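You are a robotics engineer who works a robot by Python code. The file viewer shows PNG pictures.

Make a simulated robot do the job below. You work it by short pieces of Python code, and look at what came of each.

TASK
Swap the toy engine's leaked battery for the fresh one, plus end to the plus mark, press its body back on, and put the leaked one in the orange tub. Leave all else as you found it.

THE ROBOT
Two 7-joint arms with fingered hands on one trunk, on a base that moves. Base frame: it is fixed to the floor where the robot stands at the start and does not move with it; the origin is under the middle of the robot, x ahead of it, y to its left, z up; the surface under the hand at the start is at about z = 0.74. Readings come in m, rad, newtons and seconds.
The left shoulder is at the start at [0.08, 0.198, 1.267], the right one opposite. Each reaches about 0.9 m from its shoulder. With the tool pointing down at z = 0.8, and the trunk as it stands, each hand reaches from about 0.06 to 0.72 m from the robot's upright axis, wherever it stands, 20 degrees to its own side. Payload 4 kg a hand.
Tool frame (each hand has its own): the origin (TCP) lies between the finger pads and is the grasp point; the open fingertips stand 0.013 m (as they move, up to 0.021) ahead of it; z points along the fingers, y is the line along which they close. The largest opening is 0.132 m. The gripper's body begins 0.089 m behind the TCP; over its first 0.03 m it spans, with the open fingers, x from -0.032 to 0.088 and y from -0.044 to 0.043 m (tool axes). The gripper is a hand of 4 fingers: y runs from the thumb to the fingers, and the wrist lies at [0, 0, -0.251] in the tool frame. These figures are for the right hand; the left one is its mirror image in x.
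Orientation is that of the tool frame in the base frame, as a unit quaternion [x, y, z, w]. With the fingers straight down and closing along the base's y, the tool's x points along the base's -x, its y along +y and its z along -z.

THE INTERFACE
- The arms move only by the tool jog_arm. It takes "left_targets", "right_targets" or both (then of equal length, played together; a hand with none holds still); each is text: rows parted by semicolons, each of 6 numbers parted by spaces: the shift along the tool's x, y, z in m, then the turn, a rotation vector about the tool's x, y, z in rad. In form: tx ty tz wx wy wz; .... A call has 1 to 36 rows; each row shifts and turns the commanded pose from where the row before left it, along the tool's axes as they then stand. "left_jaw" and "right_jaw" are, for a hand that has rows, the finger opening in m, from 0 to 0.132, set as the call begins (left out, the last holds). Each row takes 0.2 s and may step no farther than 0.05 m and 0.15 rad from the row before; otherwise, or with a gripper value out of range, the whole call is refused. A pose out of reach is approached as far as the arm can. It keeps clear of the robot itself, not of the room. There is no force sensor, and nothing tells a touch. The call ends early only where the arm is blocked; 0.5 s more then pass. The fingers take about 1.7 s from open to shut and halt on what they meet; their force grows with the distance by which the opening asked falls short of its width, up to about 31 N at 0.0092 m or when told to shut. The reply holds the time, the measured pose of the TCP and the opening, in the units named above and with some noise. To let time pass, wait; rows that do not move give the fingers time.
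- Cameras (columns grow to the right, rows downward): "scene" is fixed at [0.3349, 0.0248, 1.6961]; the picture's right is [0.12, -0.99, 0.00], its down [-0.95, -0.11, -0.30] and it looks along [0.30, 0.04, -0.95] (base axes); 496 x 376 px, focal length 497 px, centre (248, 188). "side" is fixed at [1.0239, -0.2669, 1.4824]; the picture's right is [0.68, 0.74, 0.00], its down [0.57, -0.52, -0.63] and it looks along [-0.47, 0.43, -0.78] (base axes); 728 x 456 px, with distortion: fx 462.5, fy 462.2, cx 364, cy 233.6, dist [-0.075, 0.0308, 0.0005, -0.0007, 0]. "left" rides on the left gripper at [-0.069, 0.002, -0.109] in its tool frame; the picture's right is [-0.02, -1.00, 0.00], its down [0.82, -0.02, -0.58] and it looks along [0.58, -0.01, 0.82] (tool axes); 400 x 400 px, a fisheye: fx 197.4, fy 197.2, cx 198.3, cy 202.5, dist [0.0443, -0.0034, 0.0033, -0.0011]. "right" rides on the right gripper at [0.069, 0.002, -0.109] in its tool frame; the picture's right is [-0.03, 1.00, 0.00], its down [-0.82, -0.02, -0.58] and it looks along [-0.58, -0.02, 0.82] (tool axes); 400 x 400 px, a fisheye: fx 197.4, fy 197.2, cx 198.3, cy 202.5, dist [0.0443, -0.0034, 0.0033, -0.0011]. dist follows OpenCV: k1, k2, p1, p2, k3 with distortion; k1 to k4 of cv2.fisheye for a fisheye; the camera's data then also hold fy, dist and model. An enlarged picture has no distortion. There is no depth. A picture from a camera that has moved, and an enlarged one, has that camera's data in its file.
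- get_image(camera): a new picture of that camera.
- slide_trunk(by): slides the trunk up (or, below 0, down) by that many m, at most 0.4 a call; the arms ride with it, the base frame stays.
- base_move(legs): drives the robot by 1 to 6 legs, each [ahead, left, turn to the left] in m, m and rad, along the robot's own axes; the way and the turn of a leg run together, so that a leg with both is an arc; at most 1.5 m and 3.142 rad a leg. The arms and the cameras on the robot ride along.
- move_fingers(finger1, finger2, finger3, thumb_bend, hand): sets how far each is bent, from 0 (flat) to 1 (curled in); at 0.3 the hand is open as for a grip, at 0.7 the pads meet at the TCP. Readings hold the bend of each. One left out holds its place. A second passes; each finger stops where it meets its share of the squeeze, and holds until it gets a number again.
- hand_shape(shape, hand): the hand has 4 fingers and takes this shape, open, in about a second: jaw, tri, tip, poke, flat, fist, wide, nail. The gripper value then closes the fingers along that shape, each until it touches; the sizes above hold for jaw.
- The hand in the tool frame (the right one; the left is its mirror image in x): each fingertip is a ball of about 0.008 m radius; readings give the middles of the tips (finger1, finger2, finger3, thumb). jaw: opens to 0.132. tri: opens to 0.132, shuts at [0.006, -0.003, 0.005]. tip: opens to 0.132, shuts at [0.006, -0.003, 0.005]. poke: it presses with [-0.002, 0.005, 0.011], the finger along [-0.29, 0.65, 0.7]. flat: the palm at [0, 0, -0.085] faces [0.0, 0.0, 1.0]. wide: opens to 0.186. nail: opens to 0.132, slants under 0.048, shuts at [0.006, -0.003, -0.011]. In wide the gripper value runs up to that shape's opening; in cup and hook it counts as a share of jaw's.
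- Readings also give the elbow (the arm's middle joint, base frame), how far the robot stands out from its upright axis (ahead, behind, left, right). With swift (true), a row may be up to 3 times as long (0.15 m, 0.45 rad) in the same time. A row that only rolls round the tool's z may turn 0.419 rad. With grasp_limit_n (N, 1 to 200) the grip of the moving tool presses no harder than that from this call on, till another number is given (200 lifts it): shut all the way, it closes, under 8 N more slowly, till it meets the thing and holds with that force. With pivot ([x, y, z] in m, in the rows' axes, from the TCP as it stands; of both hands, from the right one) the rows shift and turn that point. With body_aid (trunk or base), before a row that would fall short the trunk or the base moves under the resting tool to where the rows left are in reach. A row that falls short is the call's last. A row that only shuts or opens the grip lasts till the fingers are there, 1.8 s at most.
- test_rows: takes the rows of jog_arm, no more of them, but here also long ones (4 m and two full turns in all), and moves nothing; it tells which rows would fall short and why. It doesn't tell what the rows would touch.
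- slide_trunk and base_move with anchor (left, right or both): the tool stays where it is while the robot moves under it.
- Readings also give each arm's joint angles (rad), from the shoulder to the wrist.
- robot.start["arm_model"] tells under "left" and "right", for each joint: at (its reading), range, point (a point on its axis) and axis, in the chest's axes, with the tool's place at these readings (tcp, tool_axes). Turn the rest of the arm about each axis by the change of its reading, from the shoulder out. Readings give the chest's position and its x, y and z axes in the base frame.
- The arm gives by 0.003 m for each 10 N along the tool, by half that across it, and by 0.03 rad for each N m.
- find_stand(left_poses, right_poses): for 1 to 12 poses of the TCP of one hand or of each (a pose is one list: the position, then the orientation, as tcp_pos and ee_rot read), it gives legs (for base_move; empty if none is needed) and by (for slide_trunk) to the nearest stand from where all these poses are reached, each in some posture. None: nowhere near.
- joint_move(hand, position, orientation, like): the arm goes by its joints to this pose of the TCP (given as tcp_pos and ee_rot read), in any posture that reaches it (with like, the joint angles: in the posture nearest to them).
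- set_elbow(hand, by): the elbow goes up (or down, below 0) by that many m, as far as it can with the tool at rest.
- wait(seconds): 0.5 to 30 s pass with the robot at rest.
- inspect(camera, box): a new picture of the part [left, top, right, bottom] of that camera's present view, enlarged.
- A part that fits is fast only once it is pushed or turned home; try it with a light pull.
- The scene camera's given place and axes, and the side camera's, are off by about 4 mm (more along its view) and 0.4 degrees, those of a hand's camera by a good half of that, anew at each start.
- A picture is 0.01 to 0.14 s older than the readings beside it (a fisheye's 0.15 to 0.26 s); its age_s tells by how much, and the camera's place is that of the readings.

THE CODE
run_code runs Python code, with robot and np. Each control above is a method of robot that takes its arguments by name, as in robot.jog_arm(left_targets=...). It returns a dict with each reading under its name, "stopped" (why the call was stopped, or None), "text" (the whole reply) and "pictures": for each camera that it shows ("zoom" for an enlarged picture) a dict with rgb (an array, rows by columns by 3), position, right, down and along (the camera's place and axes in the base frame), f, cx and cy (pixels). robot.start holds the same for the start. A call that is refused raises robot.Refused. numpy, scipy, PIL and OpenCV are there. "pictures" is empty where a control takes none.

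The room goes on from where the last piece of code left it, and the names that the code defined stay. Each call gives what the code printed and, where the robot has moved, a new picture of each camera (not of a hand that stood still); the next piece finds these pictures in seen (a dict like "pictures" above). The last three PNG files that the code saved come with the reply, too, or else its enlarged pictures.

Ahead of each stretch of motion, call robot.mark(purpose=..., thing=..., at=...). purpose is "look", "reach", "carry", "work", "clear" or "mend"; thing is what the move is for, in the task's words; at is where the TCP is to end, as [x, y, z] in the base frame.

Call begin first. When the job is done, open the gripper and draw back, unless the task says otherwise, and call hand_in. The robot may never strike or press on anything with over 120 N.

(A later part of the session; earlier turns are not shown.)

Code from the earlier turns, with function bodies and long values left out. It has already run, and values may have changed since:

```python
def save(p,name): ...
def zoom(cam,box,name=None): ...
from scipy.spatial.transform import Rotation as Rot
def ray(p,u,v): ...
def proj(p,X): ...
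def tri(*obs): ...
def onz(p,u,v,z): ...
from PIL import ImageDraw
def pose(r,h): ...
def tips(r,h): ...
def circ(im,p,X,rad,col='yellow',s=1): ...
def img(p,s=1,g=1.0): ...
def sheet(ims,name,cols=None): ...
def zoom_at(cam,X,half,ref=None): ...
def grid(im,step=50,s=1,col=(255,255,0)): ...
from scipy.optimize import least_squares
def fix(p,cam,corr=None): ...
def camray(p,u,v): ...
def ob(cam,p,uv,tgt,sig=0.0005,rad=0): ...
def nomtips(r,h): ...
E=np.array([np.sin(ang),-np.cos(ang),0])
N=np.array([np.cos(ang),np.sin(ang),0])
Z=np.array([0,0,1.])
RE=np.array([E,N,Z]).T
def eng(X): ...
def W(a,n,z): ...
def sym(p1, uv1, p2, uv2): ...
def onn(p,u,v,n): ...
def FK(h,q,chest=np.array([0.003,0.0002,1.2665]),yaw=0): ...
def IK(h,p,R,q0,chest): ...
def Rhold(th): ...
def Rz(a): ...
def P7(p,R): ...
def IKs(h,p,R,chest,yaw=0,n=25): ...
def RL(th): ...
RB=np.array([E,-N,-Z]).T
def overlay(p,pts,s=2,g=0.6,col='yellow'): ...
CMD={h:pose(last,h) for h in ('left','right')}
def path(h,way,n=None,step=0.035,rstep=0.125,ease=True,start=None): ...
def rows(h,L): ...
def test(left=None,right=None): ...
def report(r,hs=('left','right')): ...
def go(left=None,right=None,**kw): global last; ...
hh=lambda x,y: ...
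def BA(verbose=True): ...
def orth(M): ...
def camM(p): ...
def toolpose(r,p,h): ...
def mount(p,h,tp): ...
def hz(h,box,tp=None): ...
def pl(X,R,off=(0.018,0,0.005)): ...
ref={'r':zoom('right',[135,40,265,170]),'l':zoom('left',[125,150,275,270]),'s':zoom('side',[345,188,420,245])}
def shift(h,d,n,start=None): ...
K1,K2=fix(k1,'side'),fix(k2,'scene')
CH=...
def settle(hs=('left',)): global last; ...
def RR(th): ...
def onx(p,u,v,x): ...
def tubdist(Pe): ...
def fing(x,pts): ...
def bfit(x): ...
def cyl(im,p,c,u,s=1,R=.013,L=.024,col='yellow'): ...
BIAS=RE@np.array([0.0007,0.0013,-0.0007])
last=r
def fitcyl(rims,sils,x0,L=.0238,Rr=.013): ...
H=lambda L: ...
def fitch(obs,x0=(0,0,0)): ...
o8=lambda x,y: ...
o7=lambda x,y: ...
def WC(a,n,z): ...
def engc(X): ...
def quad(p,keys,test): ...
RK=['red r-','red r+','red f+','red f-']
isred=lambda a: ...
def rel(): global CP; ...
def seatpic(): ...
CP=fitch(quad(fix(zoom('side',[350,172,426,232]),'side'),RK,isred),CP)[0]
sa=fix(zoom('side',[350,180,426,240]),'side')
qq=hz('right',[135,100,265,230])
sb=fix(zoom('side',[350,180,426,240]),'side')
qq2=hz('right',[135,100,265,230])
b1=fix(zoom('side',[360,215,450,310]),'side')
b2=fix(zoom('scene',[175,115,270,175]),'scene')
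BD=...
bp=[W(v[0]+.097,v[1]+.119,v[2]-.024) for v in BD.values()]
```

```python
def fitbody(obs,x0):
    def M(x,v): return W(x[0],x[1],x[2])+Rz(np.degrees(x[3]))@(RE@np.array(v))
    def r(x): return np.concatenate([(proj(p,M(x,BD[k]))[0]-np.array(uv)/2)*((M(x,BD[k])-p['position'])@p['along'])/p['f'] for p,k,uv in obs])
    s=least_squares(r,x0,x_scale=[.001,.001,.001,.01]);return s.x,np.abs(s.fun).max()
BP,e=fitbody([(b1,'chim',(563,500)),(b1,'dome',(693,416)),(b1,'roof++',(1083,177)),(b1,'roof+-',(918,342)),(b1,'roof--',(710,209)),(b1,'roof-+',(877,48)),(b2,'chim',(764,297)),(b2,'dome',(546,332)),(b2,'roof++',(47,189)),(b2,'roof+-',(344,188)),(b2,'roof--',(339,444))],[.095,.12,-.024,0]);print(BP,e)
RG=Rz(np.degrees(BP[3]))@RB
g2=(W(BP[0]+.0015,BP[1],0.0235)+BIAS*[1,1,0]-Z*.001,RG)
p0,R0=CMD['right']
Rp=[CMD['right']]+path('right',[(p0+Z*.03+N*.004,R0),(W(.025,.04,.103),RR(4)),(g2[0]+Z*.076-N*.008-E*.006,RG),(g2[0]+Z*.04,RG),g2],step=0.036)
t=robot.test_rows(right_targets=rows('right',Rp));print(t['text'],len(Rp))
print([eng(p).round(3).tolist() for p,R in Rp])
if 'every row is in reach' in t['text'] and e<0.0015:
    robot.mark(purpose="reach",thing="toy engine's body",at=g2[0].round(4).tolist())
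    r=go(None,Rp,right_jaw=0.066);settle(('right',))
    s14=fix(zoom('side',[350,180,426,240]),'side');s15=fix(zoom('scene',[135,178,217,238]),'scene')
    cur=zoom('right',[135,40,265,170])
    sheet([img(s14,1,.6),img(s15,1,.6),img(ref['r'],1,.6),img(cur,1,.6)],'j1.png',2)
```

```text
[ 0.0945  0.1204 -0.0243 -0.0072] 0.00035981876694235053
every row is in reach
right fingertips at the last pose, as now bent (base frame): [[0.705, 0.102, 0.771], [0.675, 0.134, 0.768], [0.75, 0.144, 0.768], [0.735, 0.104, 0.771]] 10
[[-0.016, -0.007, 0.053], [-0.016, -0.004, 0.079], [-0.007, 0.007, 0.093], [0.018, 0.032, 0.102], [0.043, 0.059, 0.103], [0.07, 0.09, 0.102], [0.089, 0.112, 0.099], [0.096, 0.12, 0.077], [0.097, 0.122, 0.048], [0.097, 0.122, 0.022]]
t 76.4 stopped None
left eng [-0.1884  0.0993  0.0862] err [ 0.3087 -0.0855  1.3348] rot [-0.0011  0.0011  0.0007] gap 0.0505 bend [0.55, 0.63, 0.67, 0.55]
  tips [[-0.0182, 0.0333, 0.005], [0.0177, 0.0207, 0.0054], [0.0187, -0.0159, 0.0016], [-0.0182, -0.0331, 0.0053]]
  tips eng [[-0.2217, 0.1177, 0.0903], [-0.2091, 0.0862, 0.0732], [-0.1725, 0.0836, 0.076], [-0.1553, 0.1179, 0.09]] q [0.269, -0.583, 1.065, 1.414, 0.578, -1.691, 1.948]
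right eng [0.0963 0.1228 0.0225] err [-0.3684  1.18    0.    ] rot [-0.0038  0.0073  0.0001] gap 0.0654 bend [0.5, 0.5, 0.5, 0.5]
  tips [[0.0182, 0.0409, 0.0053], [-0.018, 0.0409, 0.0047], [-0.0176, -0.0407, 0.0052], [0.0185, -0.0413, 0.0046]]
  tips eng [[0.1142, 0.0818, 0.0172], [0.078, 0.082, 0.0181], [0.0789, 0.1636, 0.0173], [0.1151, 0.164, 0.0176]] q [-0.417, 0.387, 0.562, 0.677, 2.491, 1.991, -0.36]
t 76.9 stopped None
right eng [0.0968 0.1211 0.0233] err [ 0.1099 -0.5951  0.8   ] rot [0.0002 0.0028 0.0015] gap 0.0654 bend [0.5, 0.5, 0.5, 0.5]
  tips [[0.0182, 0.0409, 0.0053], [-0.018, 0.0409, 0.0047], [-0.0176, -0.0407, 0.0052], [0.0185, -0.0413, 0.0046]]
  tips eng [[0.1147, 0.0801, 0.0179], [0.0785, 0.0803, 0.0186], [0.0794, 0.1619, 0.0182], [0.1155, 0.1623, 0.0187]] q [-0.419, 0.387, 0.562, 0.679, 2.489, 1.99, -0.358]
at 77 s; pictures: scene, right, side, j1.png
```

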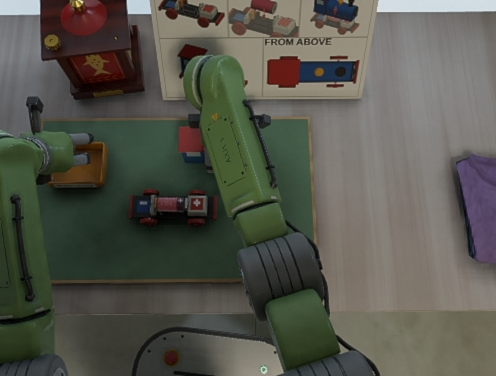

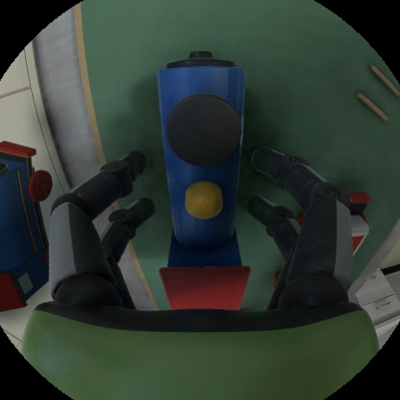

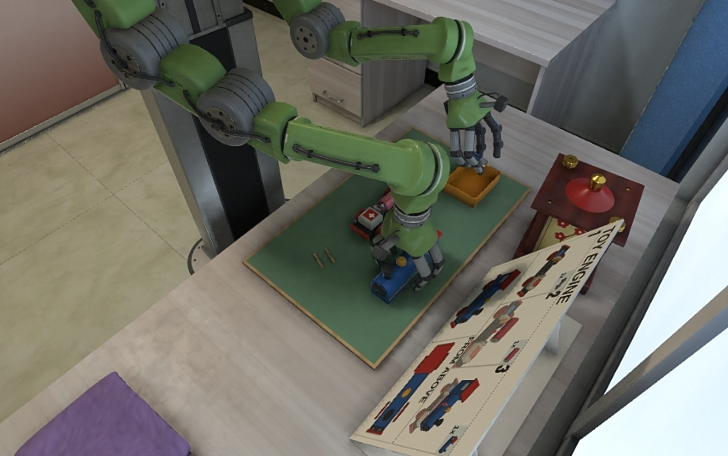

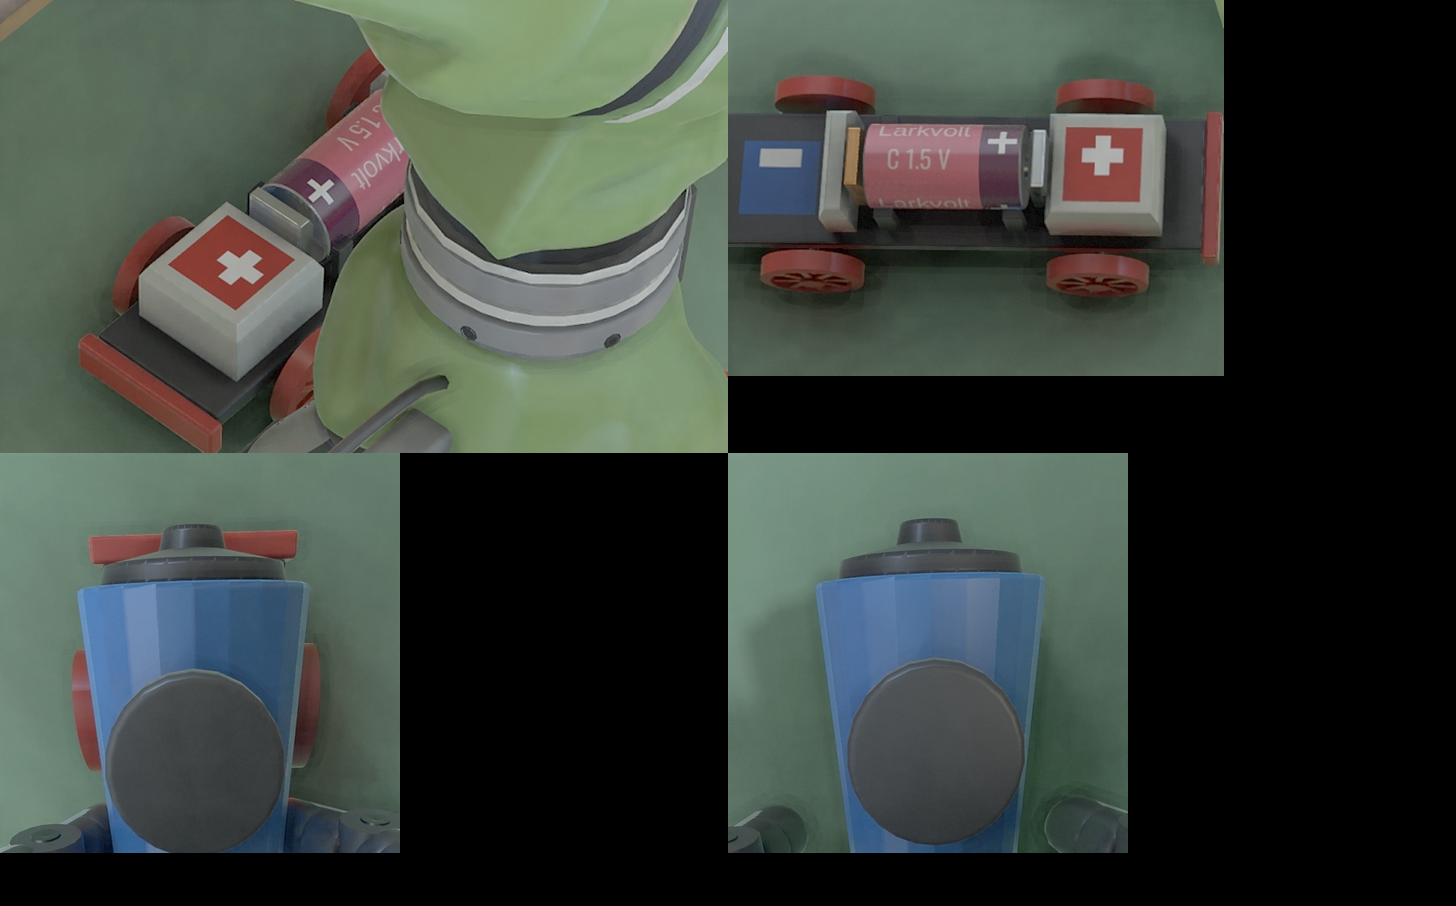

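```python
xs=fitch(quad(s14,RK,isred)+quad(s15,RK,isred),CP);print(xs);CP=xs[0]
ub=Rz(np.degrees(CP[2]))@E
i_new=[cyl(img(p,3,.6),p,WC(0,-.0004,.0384),ub,3,.013,.0238) for p in (s15,s14)]
CPn=CP;CP=np.zeros(3)
i_old=[cyl(img(p,3,.6),p,WC(0,-.0004,.0384),E,3,.013,.0238) for p in (K2,K1)];CP=CPn
sheet([i_old[0].crop((300,330,1000,740)),i_new[0].crop((300,330,1000,740)),i_old[1].crop((650,350,1350,820)),i_new[1].crop((650,350,1350,820))],'j2.png',2)
r=go(None,[CMD['right']],right_jaw=0.0)
cur=zoom('right',[135,40,265,170]);curf=zoom('right',[135,170,265,320])
G2=last
sheet([img(ref['r'],2,.6),img(cur,2,.6)],'j1.png')
```

```text
(array([ 0.0015,  0.0013, -0.018 ]), np.float64(0.00026376193846983483))
t 78.8 stopped None
left eng [-0.1884  0.0992  0.0864] err [ 0.296  -0.1847  1.5348] rot [-0.0011  0.0011  0.0007] gap 0.0505 bend [0.55, 0.63, 0.67, 0.55]
  tips [[-0.0182, 0.0333, 0.005], [0.0177, 0.0207, 0.0054], [0.0187, -0.0159, 0.0016], [-0.0182, -0.0331, 0.0053]]
  tips eng [[-0.2217, 0.1176, 0.0905], [-0.2091, 0.0861, 0.0734], [-0.1725, 0.0835, 0.0762], [-0.1553, 0.1178, 0.0902]] q [0.269, -0.583, 1.065, 1.414, 0.578, -1.691, 1.948]
right eng [0.0969 0.1209 0.0232] err [ 0.1964 -0.707   0.7   ] rot [0.0002 0.0028 0.0015] gap 0.0372 bend [0.59, 0.59, 0.6, 0.59]
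  tips [[0.0179, 0.0261, 0.0046], [-0.0181, 0.0274, 0.0046], [-0.0182, -0.0245, 0.0042], [0.0182, -0.0254, 0.0035]]
  tips eng [[0.1146, 0.0947, 0.0185], [0.0786, 0.0937, 0.0186], [0.0788, 0.1456, 0.0191], [0.1152, 0.1462, 0.0197]] q [-0.419, 0.387, 0.562, 0.679, 2.489, 1.99, -0.358]
at 79 s; pictures: scene, right, side, j2.png, j1.png
```

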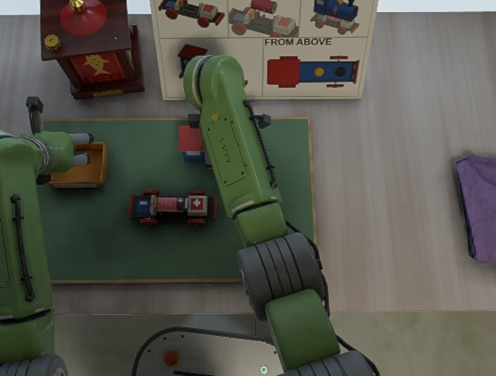

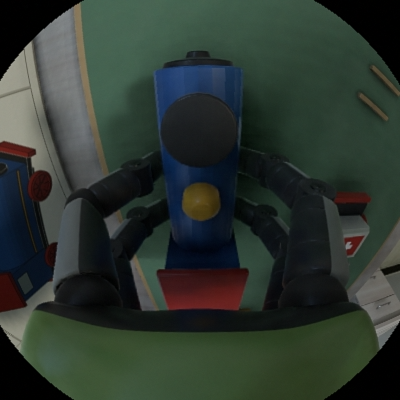

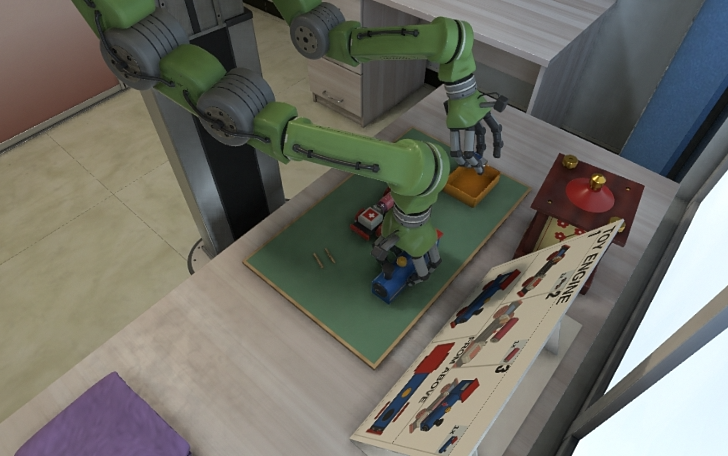

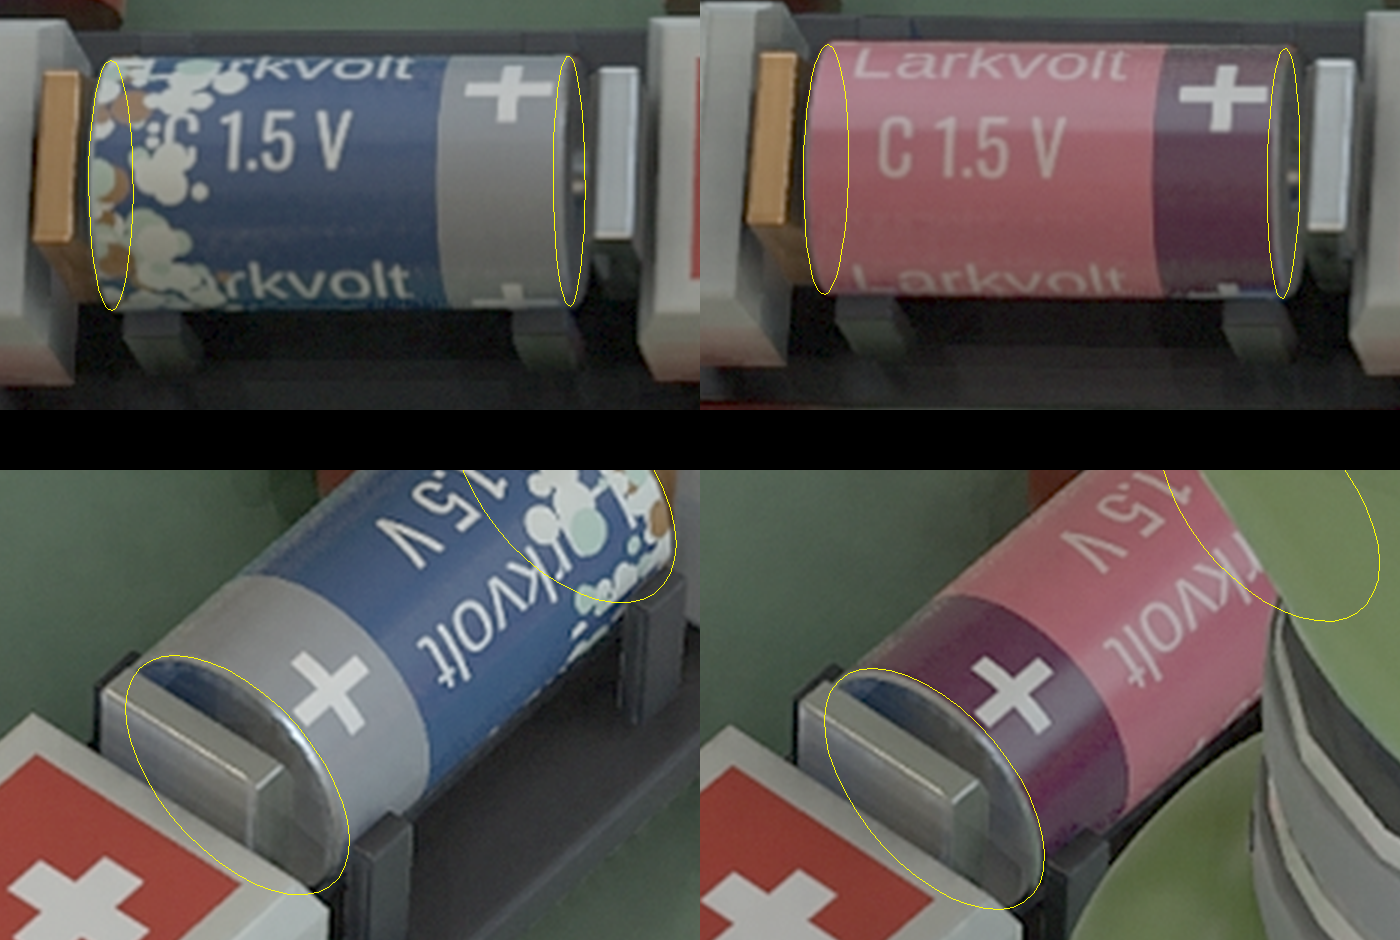

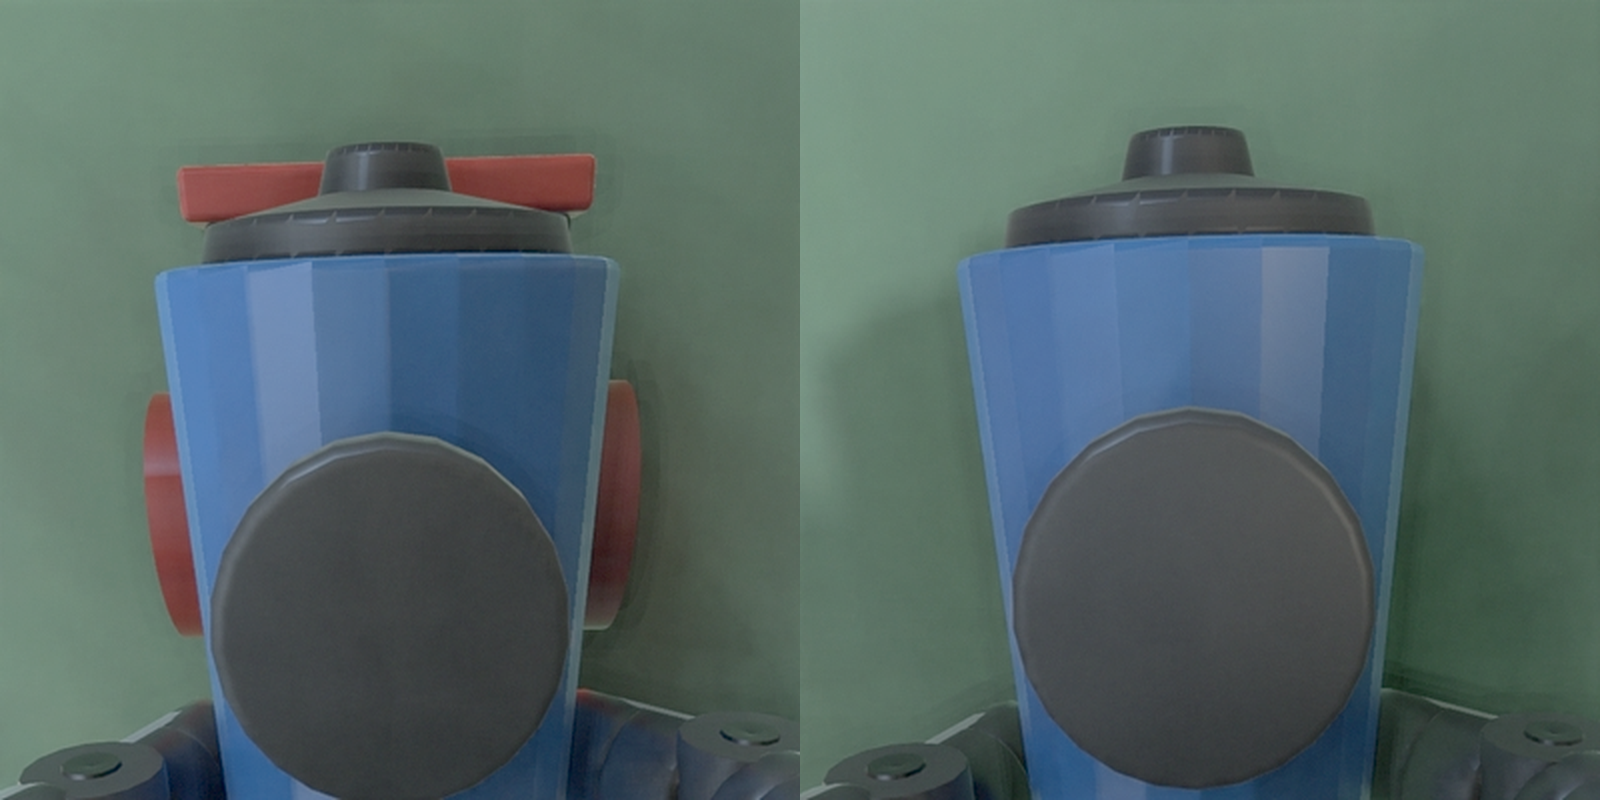

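```python
RC=Rz(np.degrees(CP[2]))@RB
BIAS2=RE@np.array([0.0003,0.0010,-0.0010])
def bodyat(z): return (WC(0.0,-0.0002,z)+BIAS2,RC)
p0,R0=CMD['right']
Rp=path('right',[(p0+Z*.03,R0),(p0+Z*.062-E*.02-N*.025,R0),(bodyat(.092)[0]+E*.012+N*.015,RC),bodyat(.082),bodyat(.0725)],step=0.03)
t=robot.test_rows(right_targets=rows('right',Rp));print(t['text'],len(Rp))
print([eng(p).round(3).tolist() for p,R in Rp])
```

```text
every row is in reach
right fingertips at the last pose, as now bent (base frame): [[0.553, 0.178, 0.817], [0.549, 0.214, 0.819], [0.6, 0.22, 0.819], [0.604, 0.184, 0.818]] 8
[[0.097, 0.122, 0.045], [0.093, 0.117, 0.067], [0.077, 0.098, 0.084], [0.06, 0.076, 0.088], [0.041, 0.051, 0.09], [0.023, 0.028, 0.091], [0.007, 0.009, 0.089], [0.002, 0.002, 0.072]]
at 79 s; pictures: scene, side
```

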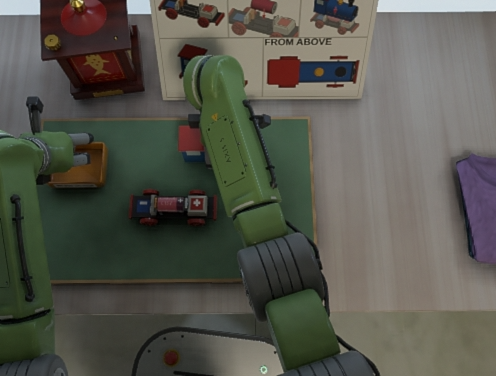

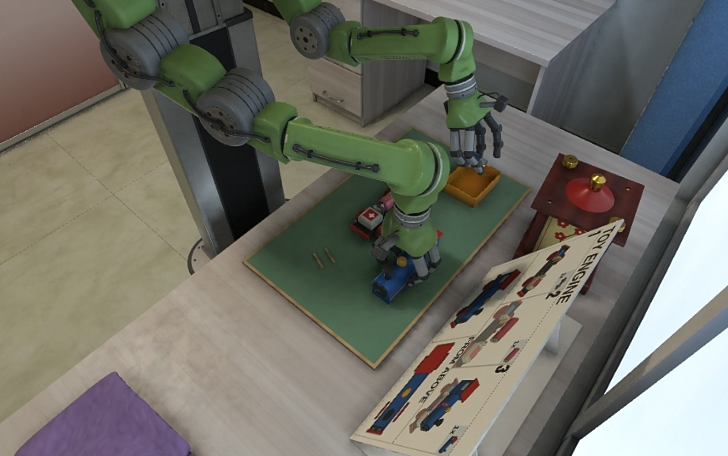

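```python
Rp=Rp[:-1]+[bodyat(.084),bodyat(.078),bodyat(.0725)]
robot.mark(purpose="carry",thing="toy engine's body: bring it over the chassis",at=bodyat(.047)[0].round(4).tolist())
r=go(None,Rp);settle(('right',))
c1=fix(zoom('side',[345,180,421,245]),'side');cr=hz('right',[135,40,265,170]);cl=hz('left',[325,225,400,310]);cs=fix(zoom('scene',[115,165,225,240]),'scene')
tp=toolpose(last,zoom('right',[135,40,265,170]),'right');print('tcp in chassis',engc(tp[0]),Rot.from_matrix(tp[1]@RC.T).as_rotvec()@RE)
dz=engc(tp[0])[2]-0.047
exp=[WC(*(np.array(v)+[0,0,dz])) for v in list(BD.values())+[(0.0719,0.021,0.024),(0.0719,-0.021,0.024),(-0.030,0.0227,0.024),(-0.0753,0.0227,0.024),(-0.0753,-0.0227,0.024)]]
CW=[WC(*v) for v in CH.values()]+[WC(.0667,.0167,.024),WC(.0667,-.018,.024),WC(.0321,.0168,.024),WC(-.0292,.0171,.024),WC(-.038,.017,.024)]
def ov2(p,s=2):
    im=overlay(p,exp,s);d=ImageDraw.Draw(im)
    for X in CW[-5:]:
        u_,v_=proj(p,X)[0]*s;d.ellipse([u_-3,v_-3,u_+3,v_+3],outline='red')
    return im
sheet([ov2(c1)],'j1.png');sheet([ov2(cs),ov2(cr)],'j2.png')
```

```text
t 81.2 stopped None
left eng [-0.1885  0.0991  0.0863] err [ 0.1841 -0.2711  1.4348] rot [-0.0011  0.0016 -0.0013] gap 0.0505 bend [0.55, 0.63, 0.67, 0.55]
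  tips [[-0.0182, 0.0333, 0.005], [0.0177, 0.0207, 0.0054], [0.0187, -0.0159, 0.0016], [-0.0182, -0.0331, 0.0053]]
  tips eng [[-0.2218, 0.1176, 0.0905], [-0.2093, 0.0861, 0.0733], [-0.1727, 0.0833, 0.0761], [-0.1554, 0.1177, 0.0901]] q [0.267, -0.581, 1.063, 1.412, 0.578, -1.691, 1.95]
right eng [0.0002 0.0011 0.0721] err [-1.5445 -1.0212  0.6   ] rot [-0.0041  0.0017  0.0009] gap 0.0376 bend [0.59, 0.59, 0.6, 0.59]
  tips [[0.0179, 0.0261, 0.0046], [-0.0181, 0.0274, 0.0046], [-0.0182, -0.0245, 0.0042], [0.0182, -0.0254, 0.0035]]
  tips eng [[0.0177, -0.0254, 0.0676], [-0.0183, -0.0261, 0.0676], [-0.0175, 0.0258, 0.0678], [0.0189, 0.0261, 0.0685]] q [-0.698, 0.002, 0.899, 0.951, 2.269, 2.349, -0.286]
t 81.7 stopped None
right eng [0.0004 0.0011 0.0721] err [-1.4326 -0.9347  0.6   ] rot [-0.0041  0.0017  0.0009] gap 0.0376 bend [0.59, 0.59, 0.6, 0.59]
  tips [[0.0179, 0.0261, 0.0046], [-0.0181, 0.0274, 0.0046], [-0.0182, -0.0245, 0.0042], [0.0182, -0.0254, 0.0035]]
  tips eng [[0.0178, -0.0253, 0.0676], [-0.0182, -0.026, 0.0676], [-0.0174, 0.0259, 0.0678], [0.019, 0.0262, 0.0685]] q [-0.698, 0.002, 0.899, 0.953, 2.271, 2.349, -0.286]
tcp in chassis [-0.0014 -0.0003  0.0722] [-0.0029  0.0021  0.0006]
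at 82 s; pictures: scene, right, side, j1.png, j2.png
```

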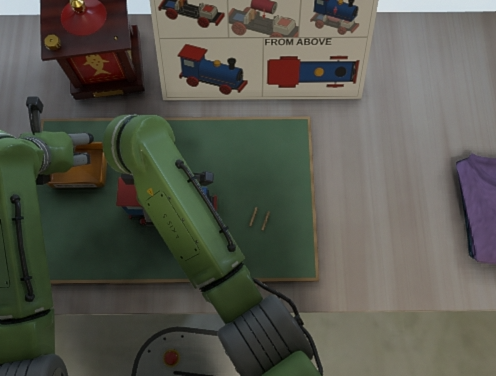

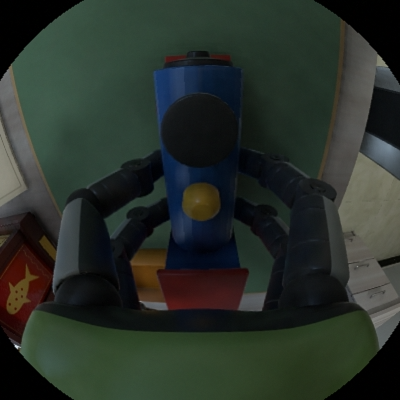

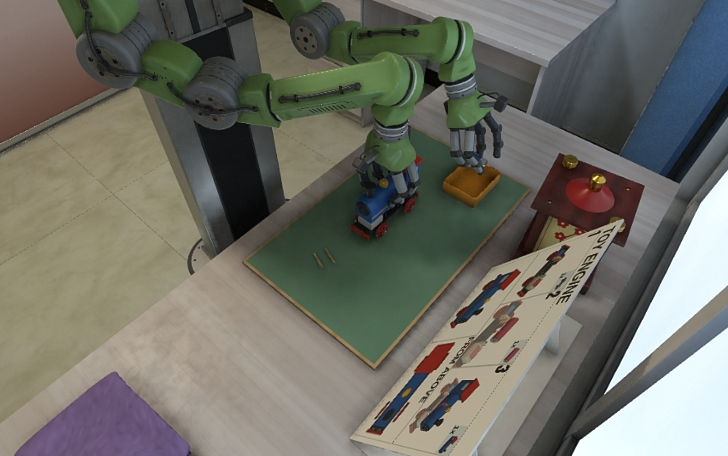

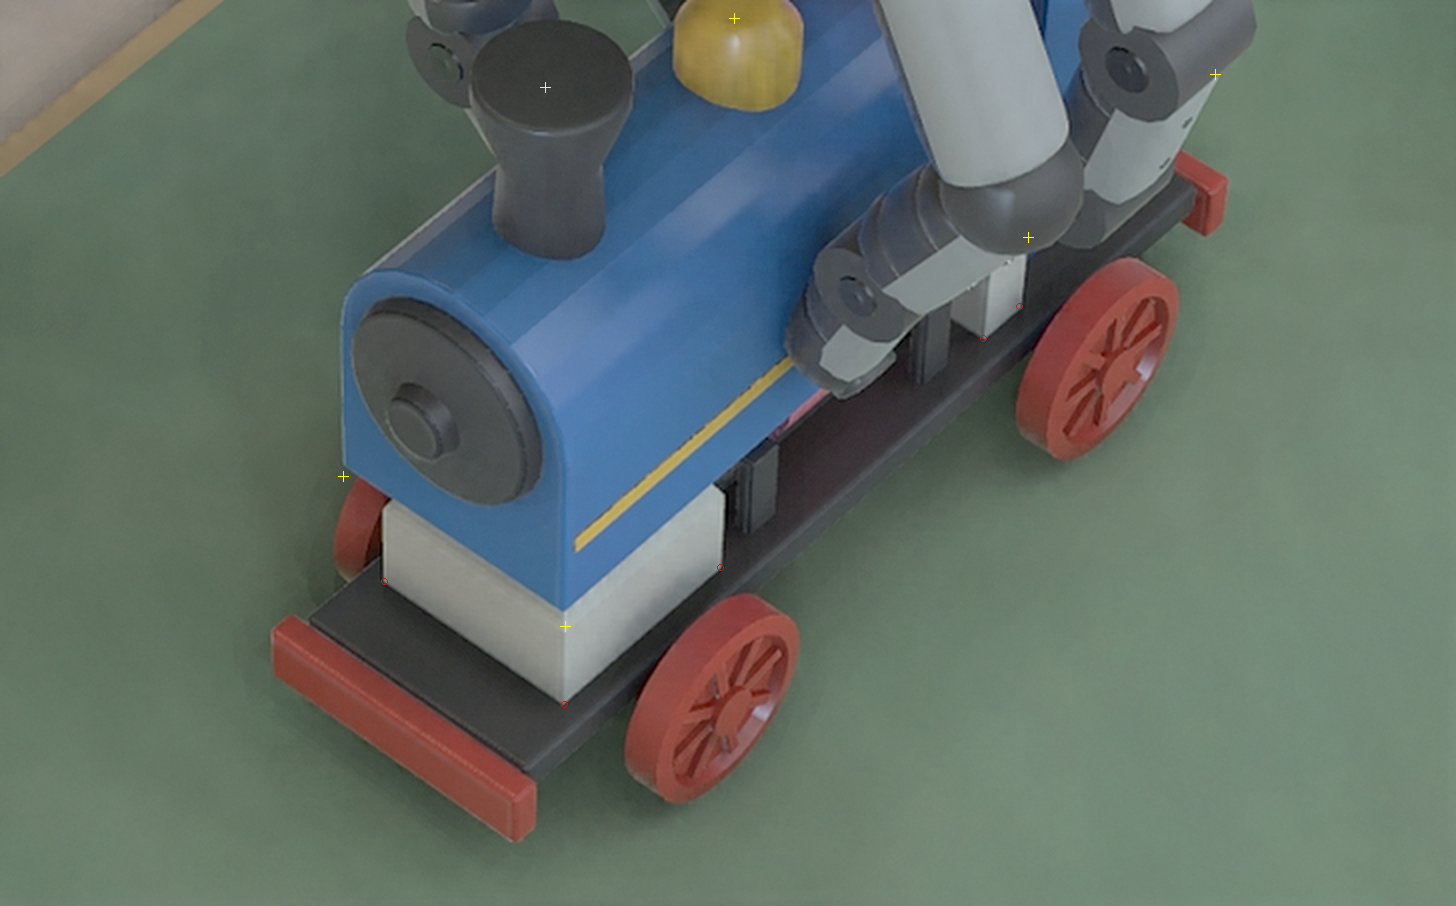

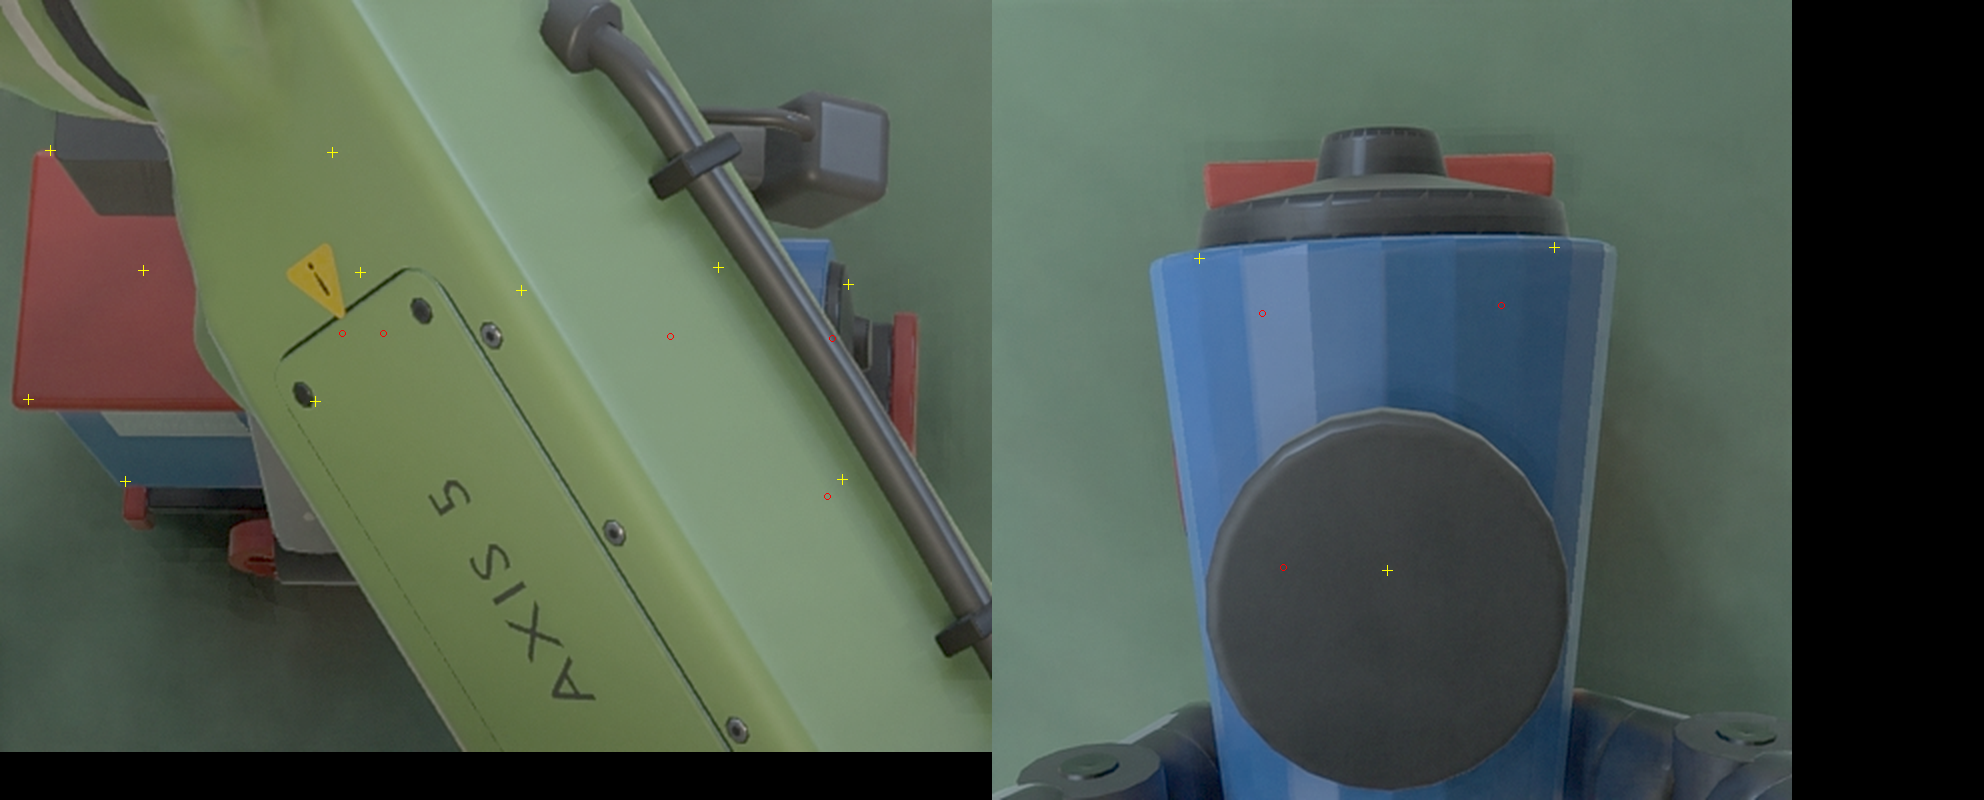

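```python
p0,R0=CMD['right']
Rp=[(p0+RE@np.array([0.0016,0.0008,-z]),R0) for z in (0.002,0.007,0.012,0.016,0.020)]
robot.mark(purpose="work",thing="toy engine's body: press it back on",at=bodyat(.047)[0].round(4).tolist())
r=go(None,Rp);settle(('right',))
now={'r':zoom('right',[135,40,265,170]),'s':zoom('side',[345,188,420,245])}
sheet([img(ref['s'],1,.6),img(ref['r'],1,.6),img(now['s'],1,.6),img(now['r'],1,.6)],'j1.png',2)
```

```text
t 83.0 stopped None
left eng [-0.1885  0.0991  0.0863] err [ 0.1841 -0.2711  1.4348] rot [-0.0011  0.0016 -0.0013] gap 0.0505 bend [0.55, 0.63, 0.67, 0.55]
  tips [[-0.0182, 0.0333, 0.005], [0.0177, 0.0207, 0.0054], [0.0187, -0.0159, 0.0016], [-0.0182, -0.0331, 0.0053]]
  tips eng [[-0.2218, 0.1176, 0.0905], [-0.2093, 0.0861, 0.0733], [-0.1727, 0.0833, 0.0761], [-0.1554, 0.1177, 0.0901]] q [0.267, -0.581, 1.063, 1.412, 0.578, -1.691, 1.95]
right eng [0.0032 0.0018 0.0535] err [-0.2274 -1.0859  2.    ] rot [-0.0041  0.0017  0.0009] gap 0.0376 bend [0.59, 0.59, 0.6, 0.59]
  tips [[0.0179, 0.0261, 0.0046], [-0.0181, 0.0274, 0.0046], [-0.0182, -0.0245, 0.0042], [0.0182, -0.0254, 0.0035]]
  tips eng [[0.0206, -0.0246, 0.049], [-0.0154, -0.0253, 0.049], [-0.0146, 0.0266, 0.0492], [0.0218, 0.0269, 0.0499]] q [-0.695, 0.012, 0.84, 0.962, 2.316, 2.283, -0.244]
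t 83.5 stopped None
right eng [0.0032 0.0019 0.0537] err [-0.2147 -0.9867  2.2   ] rot [-0.0041  0.0017  0.0009] gap 0.0376 bend [0.59, 0.59, 0.6, 0.59]
  tips [[0.0179, 0.0261, 0.0046], [-0.0181, 0.0274, 0.0046], [-0.0182, -0.0245, 0.0042], [0.0182, -0.0254, 0.0035]]
  tips eng [[0.0206, -0.0245, 0.0492], [-0.0154, -0.0252, 0.0492], [-0.0146, 0.0267, 0.0494], [0.0218, 0.027, 0.0501]] q [-0.695, 0.012, 0.84, 0.962, 2.316, 2.283, -0.244]
at 84 s; pictures: scene, right, side, j1.png
```

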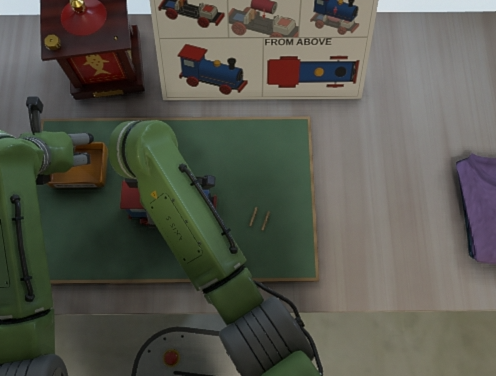

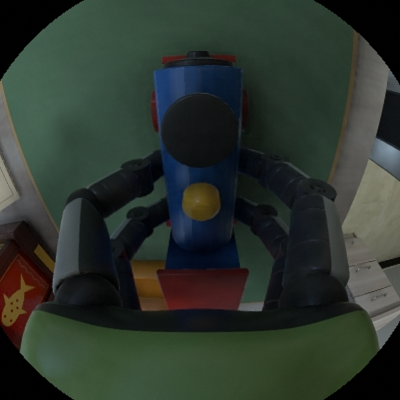

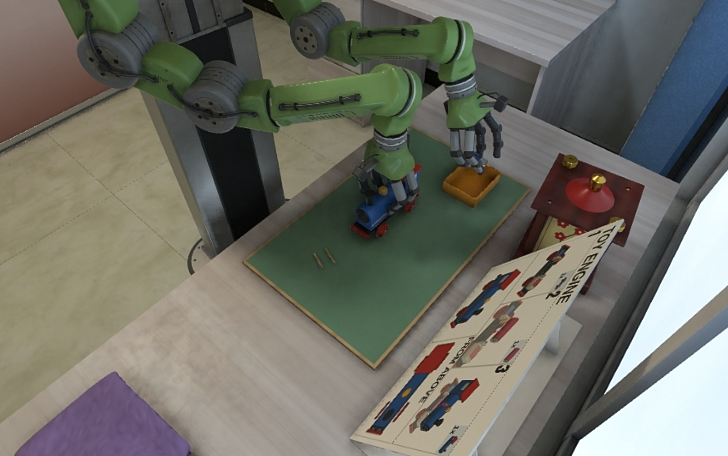

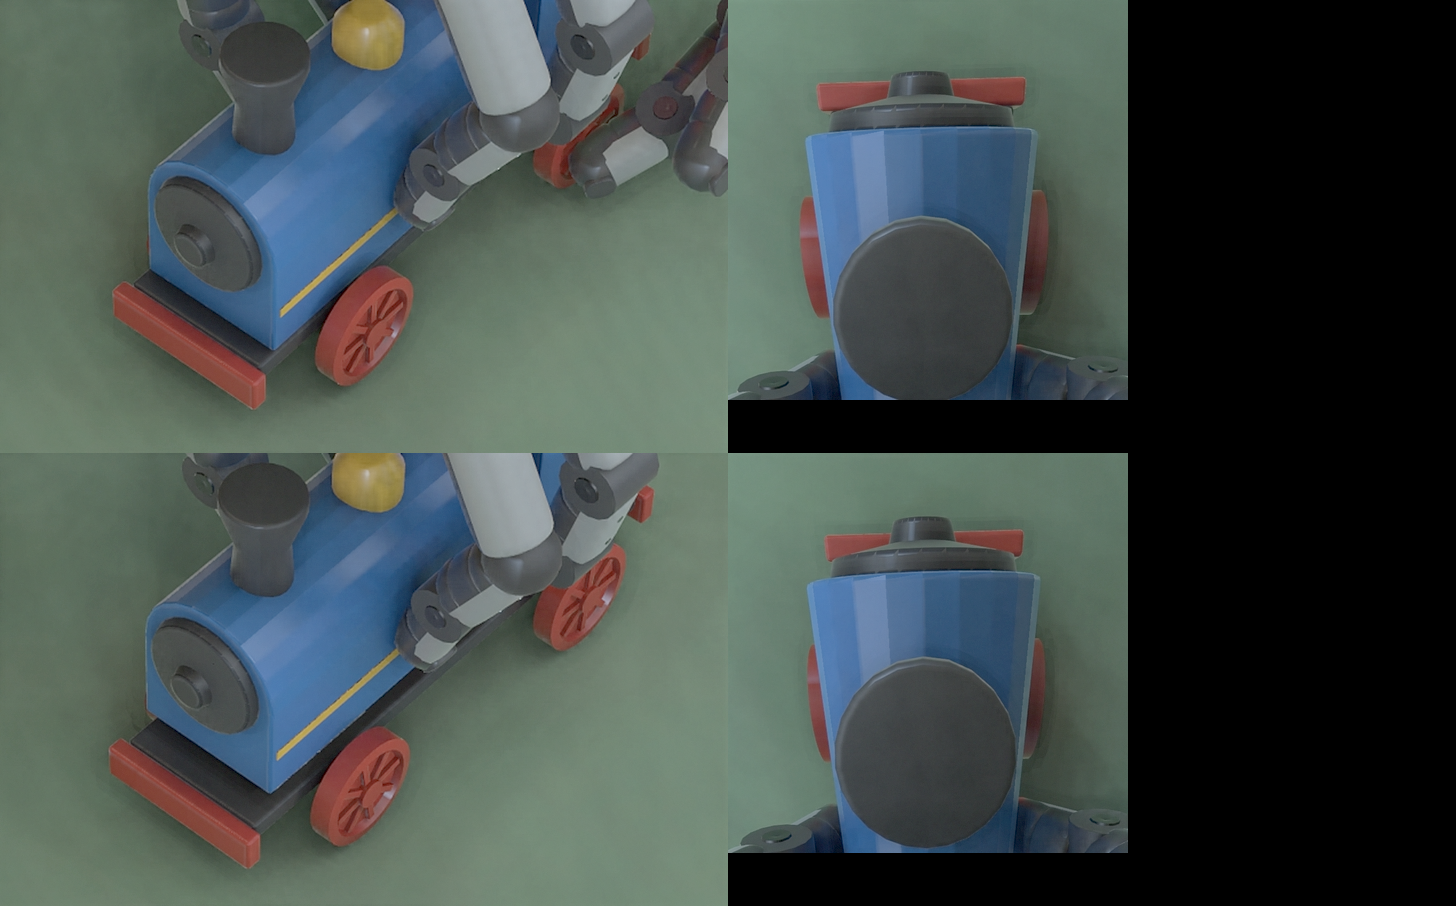

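```python
r=go(None,shift('right',[0,0,-.0115],4));settle(('right',))
now={'r':zoom('right',[135,40,265,170]),'s':zoom('side',[345,188,420,245])}
sheet([img(ref['s'],1,.6),img(ref['r'],1,.6),img(now['s'],1,.6),img(now['r'],1,.6)],'j1.png',2)
```

```text
t 84.6 stopped None
left eng [-0.1888  0.0988  0.0861] err [-0.0651 -0.6425  1.2348] rot [ 0.0015  0.0034 -0.0007] gap 0.0505 bend [0.55, 0.63, 0.67, 0.55]
  tips [[-0.0182, 0.0333, 0.005], [0.0177, 0.0207, 0.0054], [0.0187, -0.0159, 0.0016], [-0.0182, -0.0331, 0.0053]]
  tips eng [[-0.222, 0.1172, 0.0904], [-0.2095, 0.0857, 0.0731], [-0.1729, 0.083, 0.0758], [-0.1556, 0.1173, 0.0899]] q [0.267, -0.579, 1.063, 1.41, 0.578, -1.689, 1.948]
right eng [0.0023 0.0019 0.0468] err [-1.1201 -0.9716  6.8   ] rot [-0.0011  0.0043  0.0038] gap 0.0375 bend [0.59, 0.59, 0.6, 0.59]
  tips [[0.0179, 0.0261, 0.0046], [-0.0181, 0.0274, 0.0046], [-0.0182, -0.0245, 0.0042], [0.0182, -0.0254, 0.0035]]
  tips eng [[0.0198, -0.0245, 0.0422], [-0.0162, -0.0252, 0.0423], [-0.0156, 0.0267, 0.0426], [0.0208, 0.027, 0.0432]] q [-0.695, 0.023, 0.812, 0.963, 2.337, 2.25, -0.223]
t 85.1 stopped None
right eng [0.0022 0.002  0.0468] err [-1.2066 -0.8597  6.8   ] rot [-0.0011  0.0043  0.0038] gap 0.0375 bend [0.59, 0.59, 0.6, 0.59]
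  tips [[0.0179, 0.0261, 0.0046], [-0.0181, 0.0274, 0.0046], [-0.0182, -0.0245, 0.0042], [0.0182, -0.0254, 0.0035]]
  tips eng [[0.0197, -0.0243, 0.0422], [-0.0163, -0.0251, 0.0423], [-0.0157, 0.0268, 0.0426], [0.0207, 0.0271, 0.0432]] q [-0.695, 0.023, 0.812, 0.962, 2.339, 2.25, -0.225]
at 85 s; pictures: scene, right, side, j1.png
```

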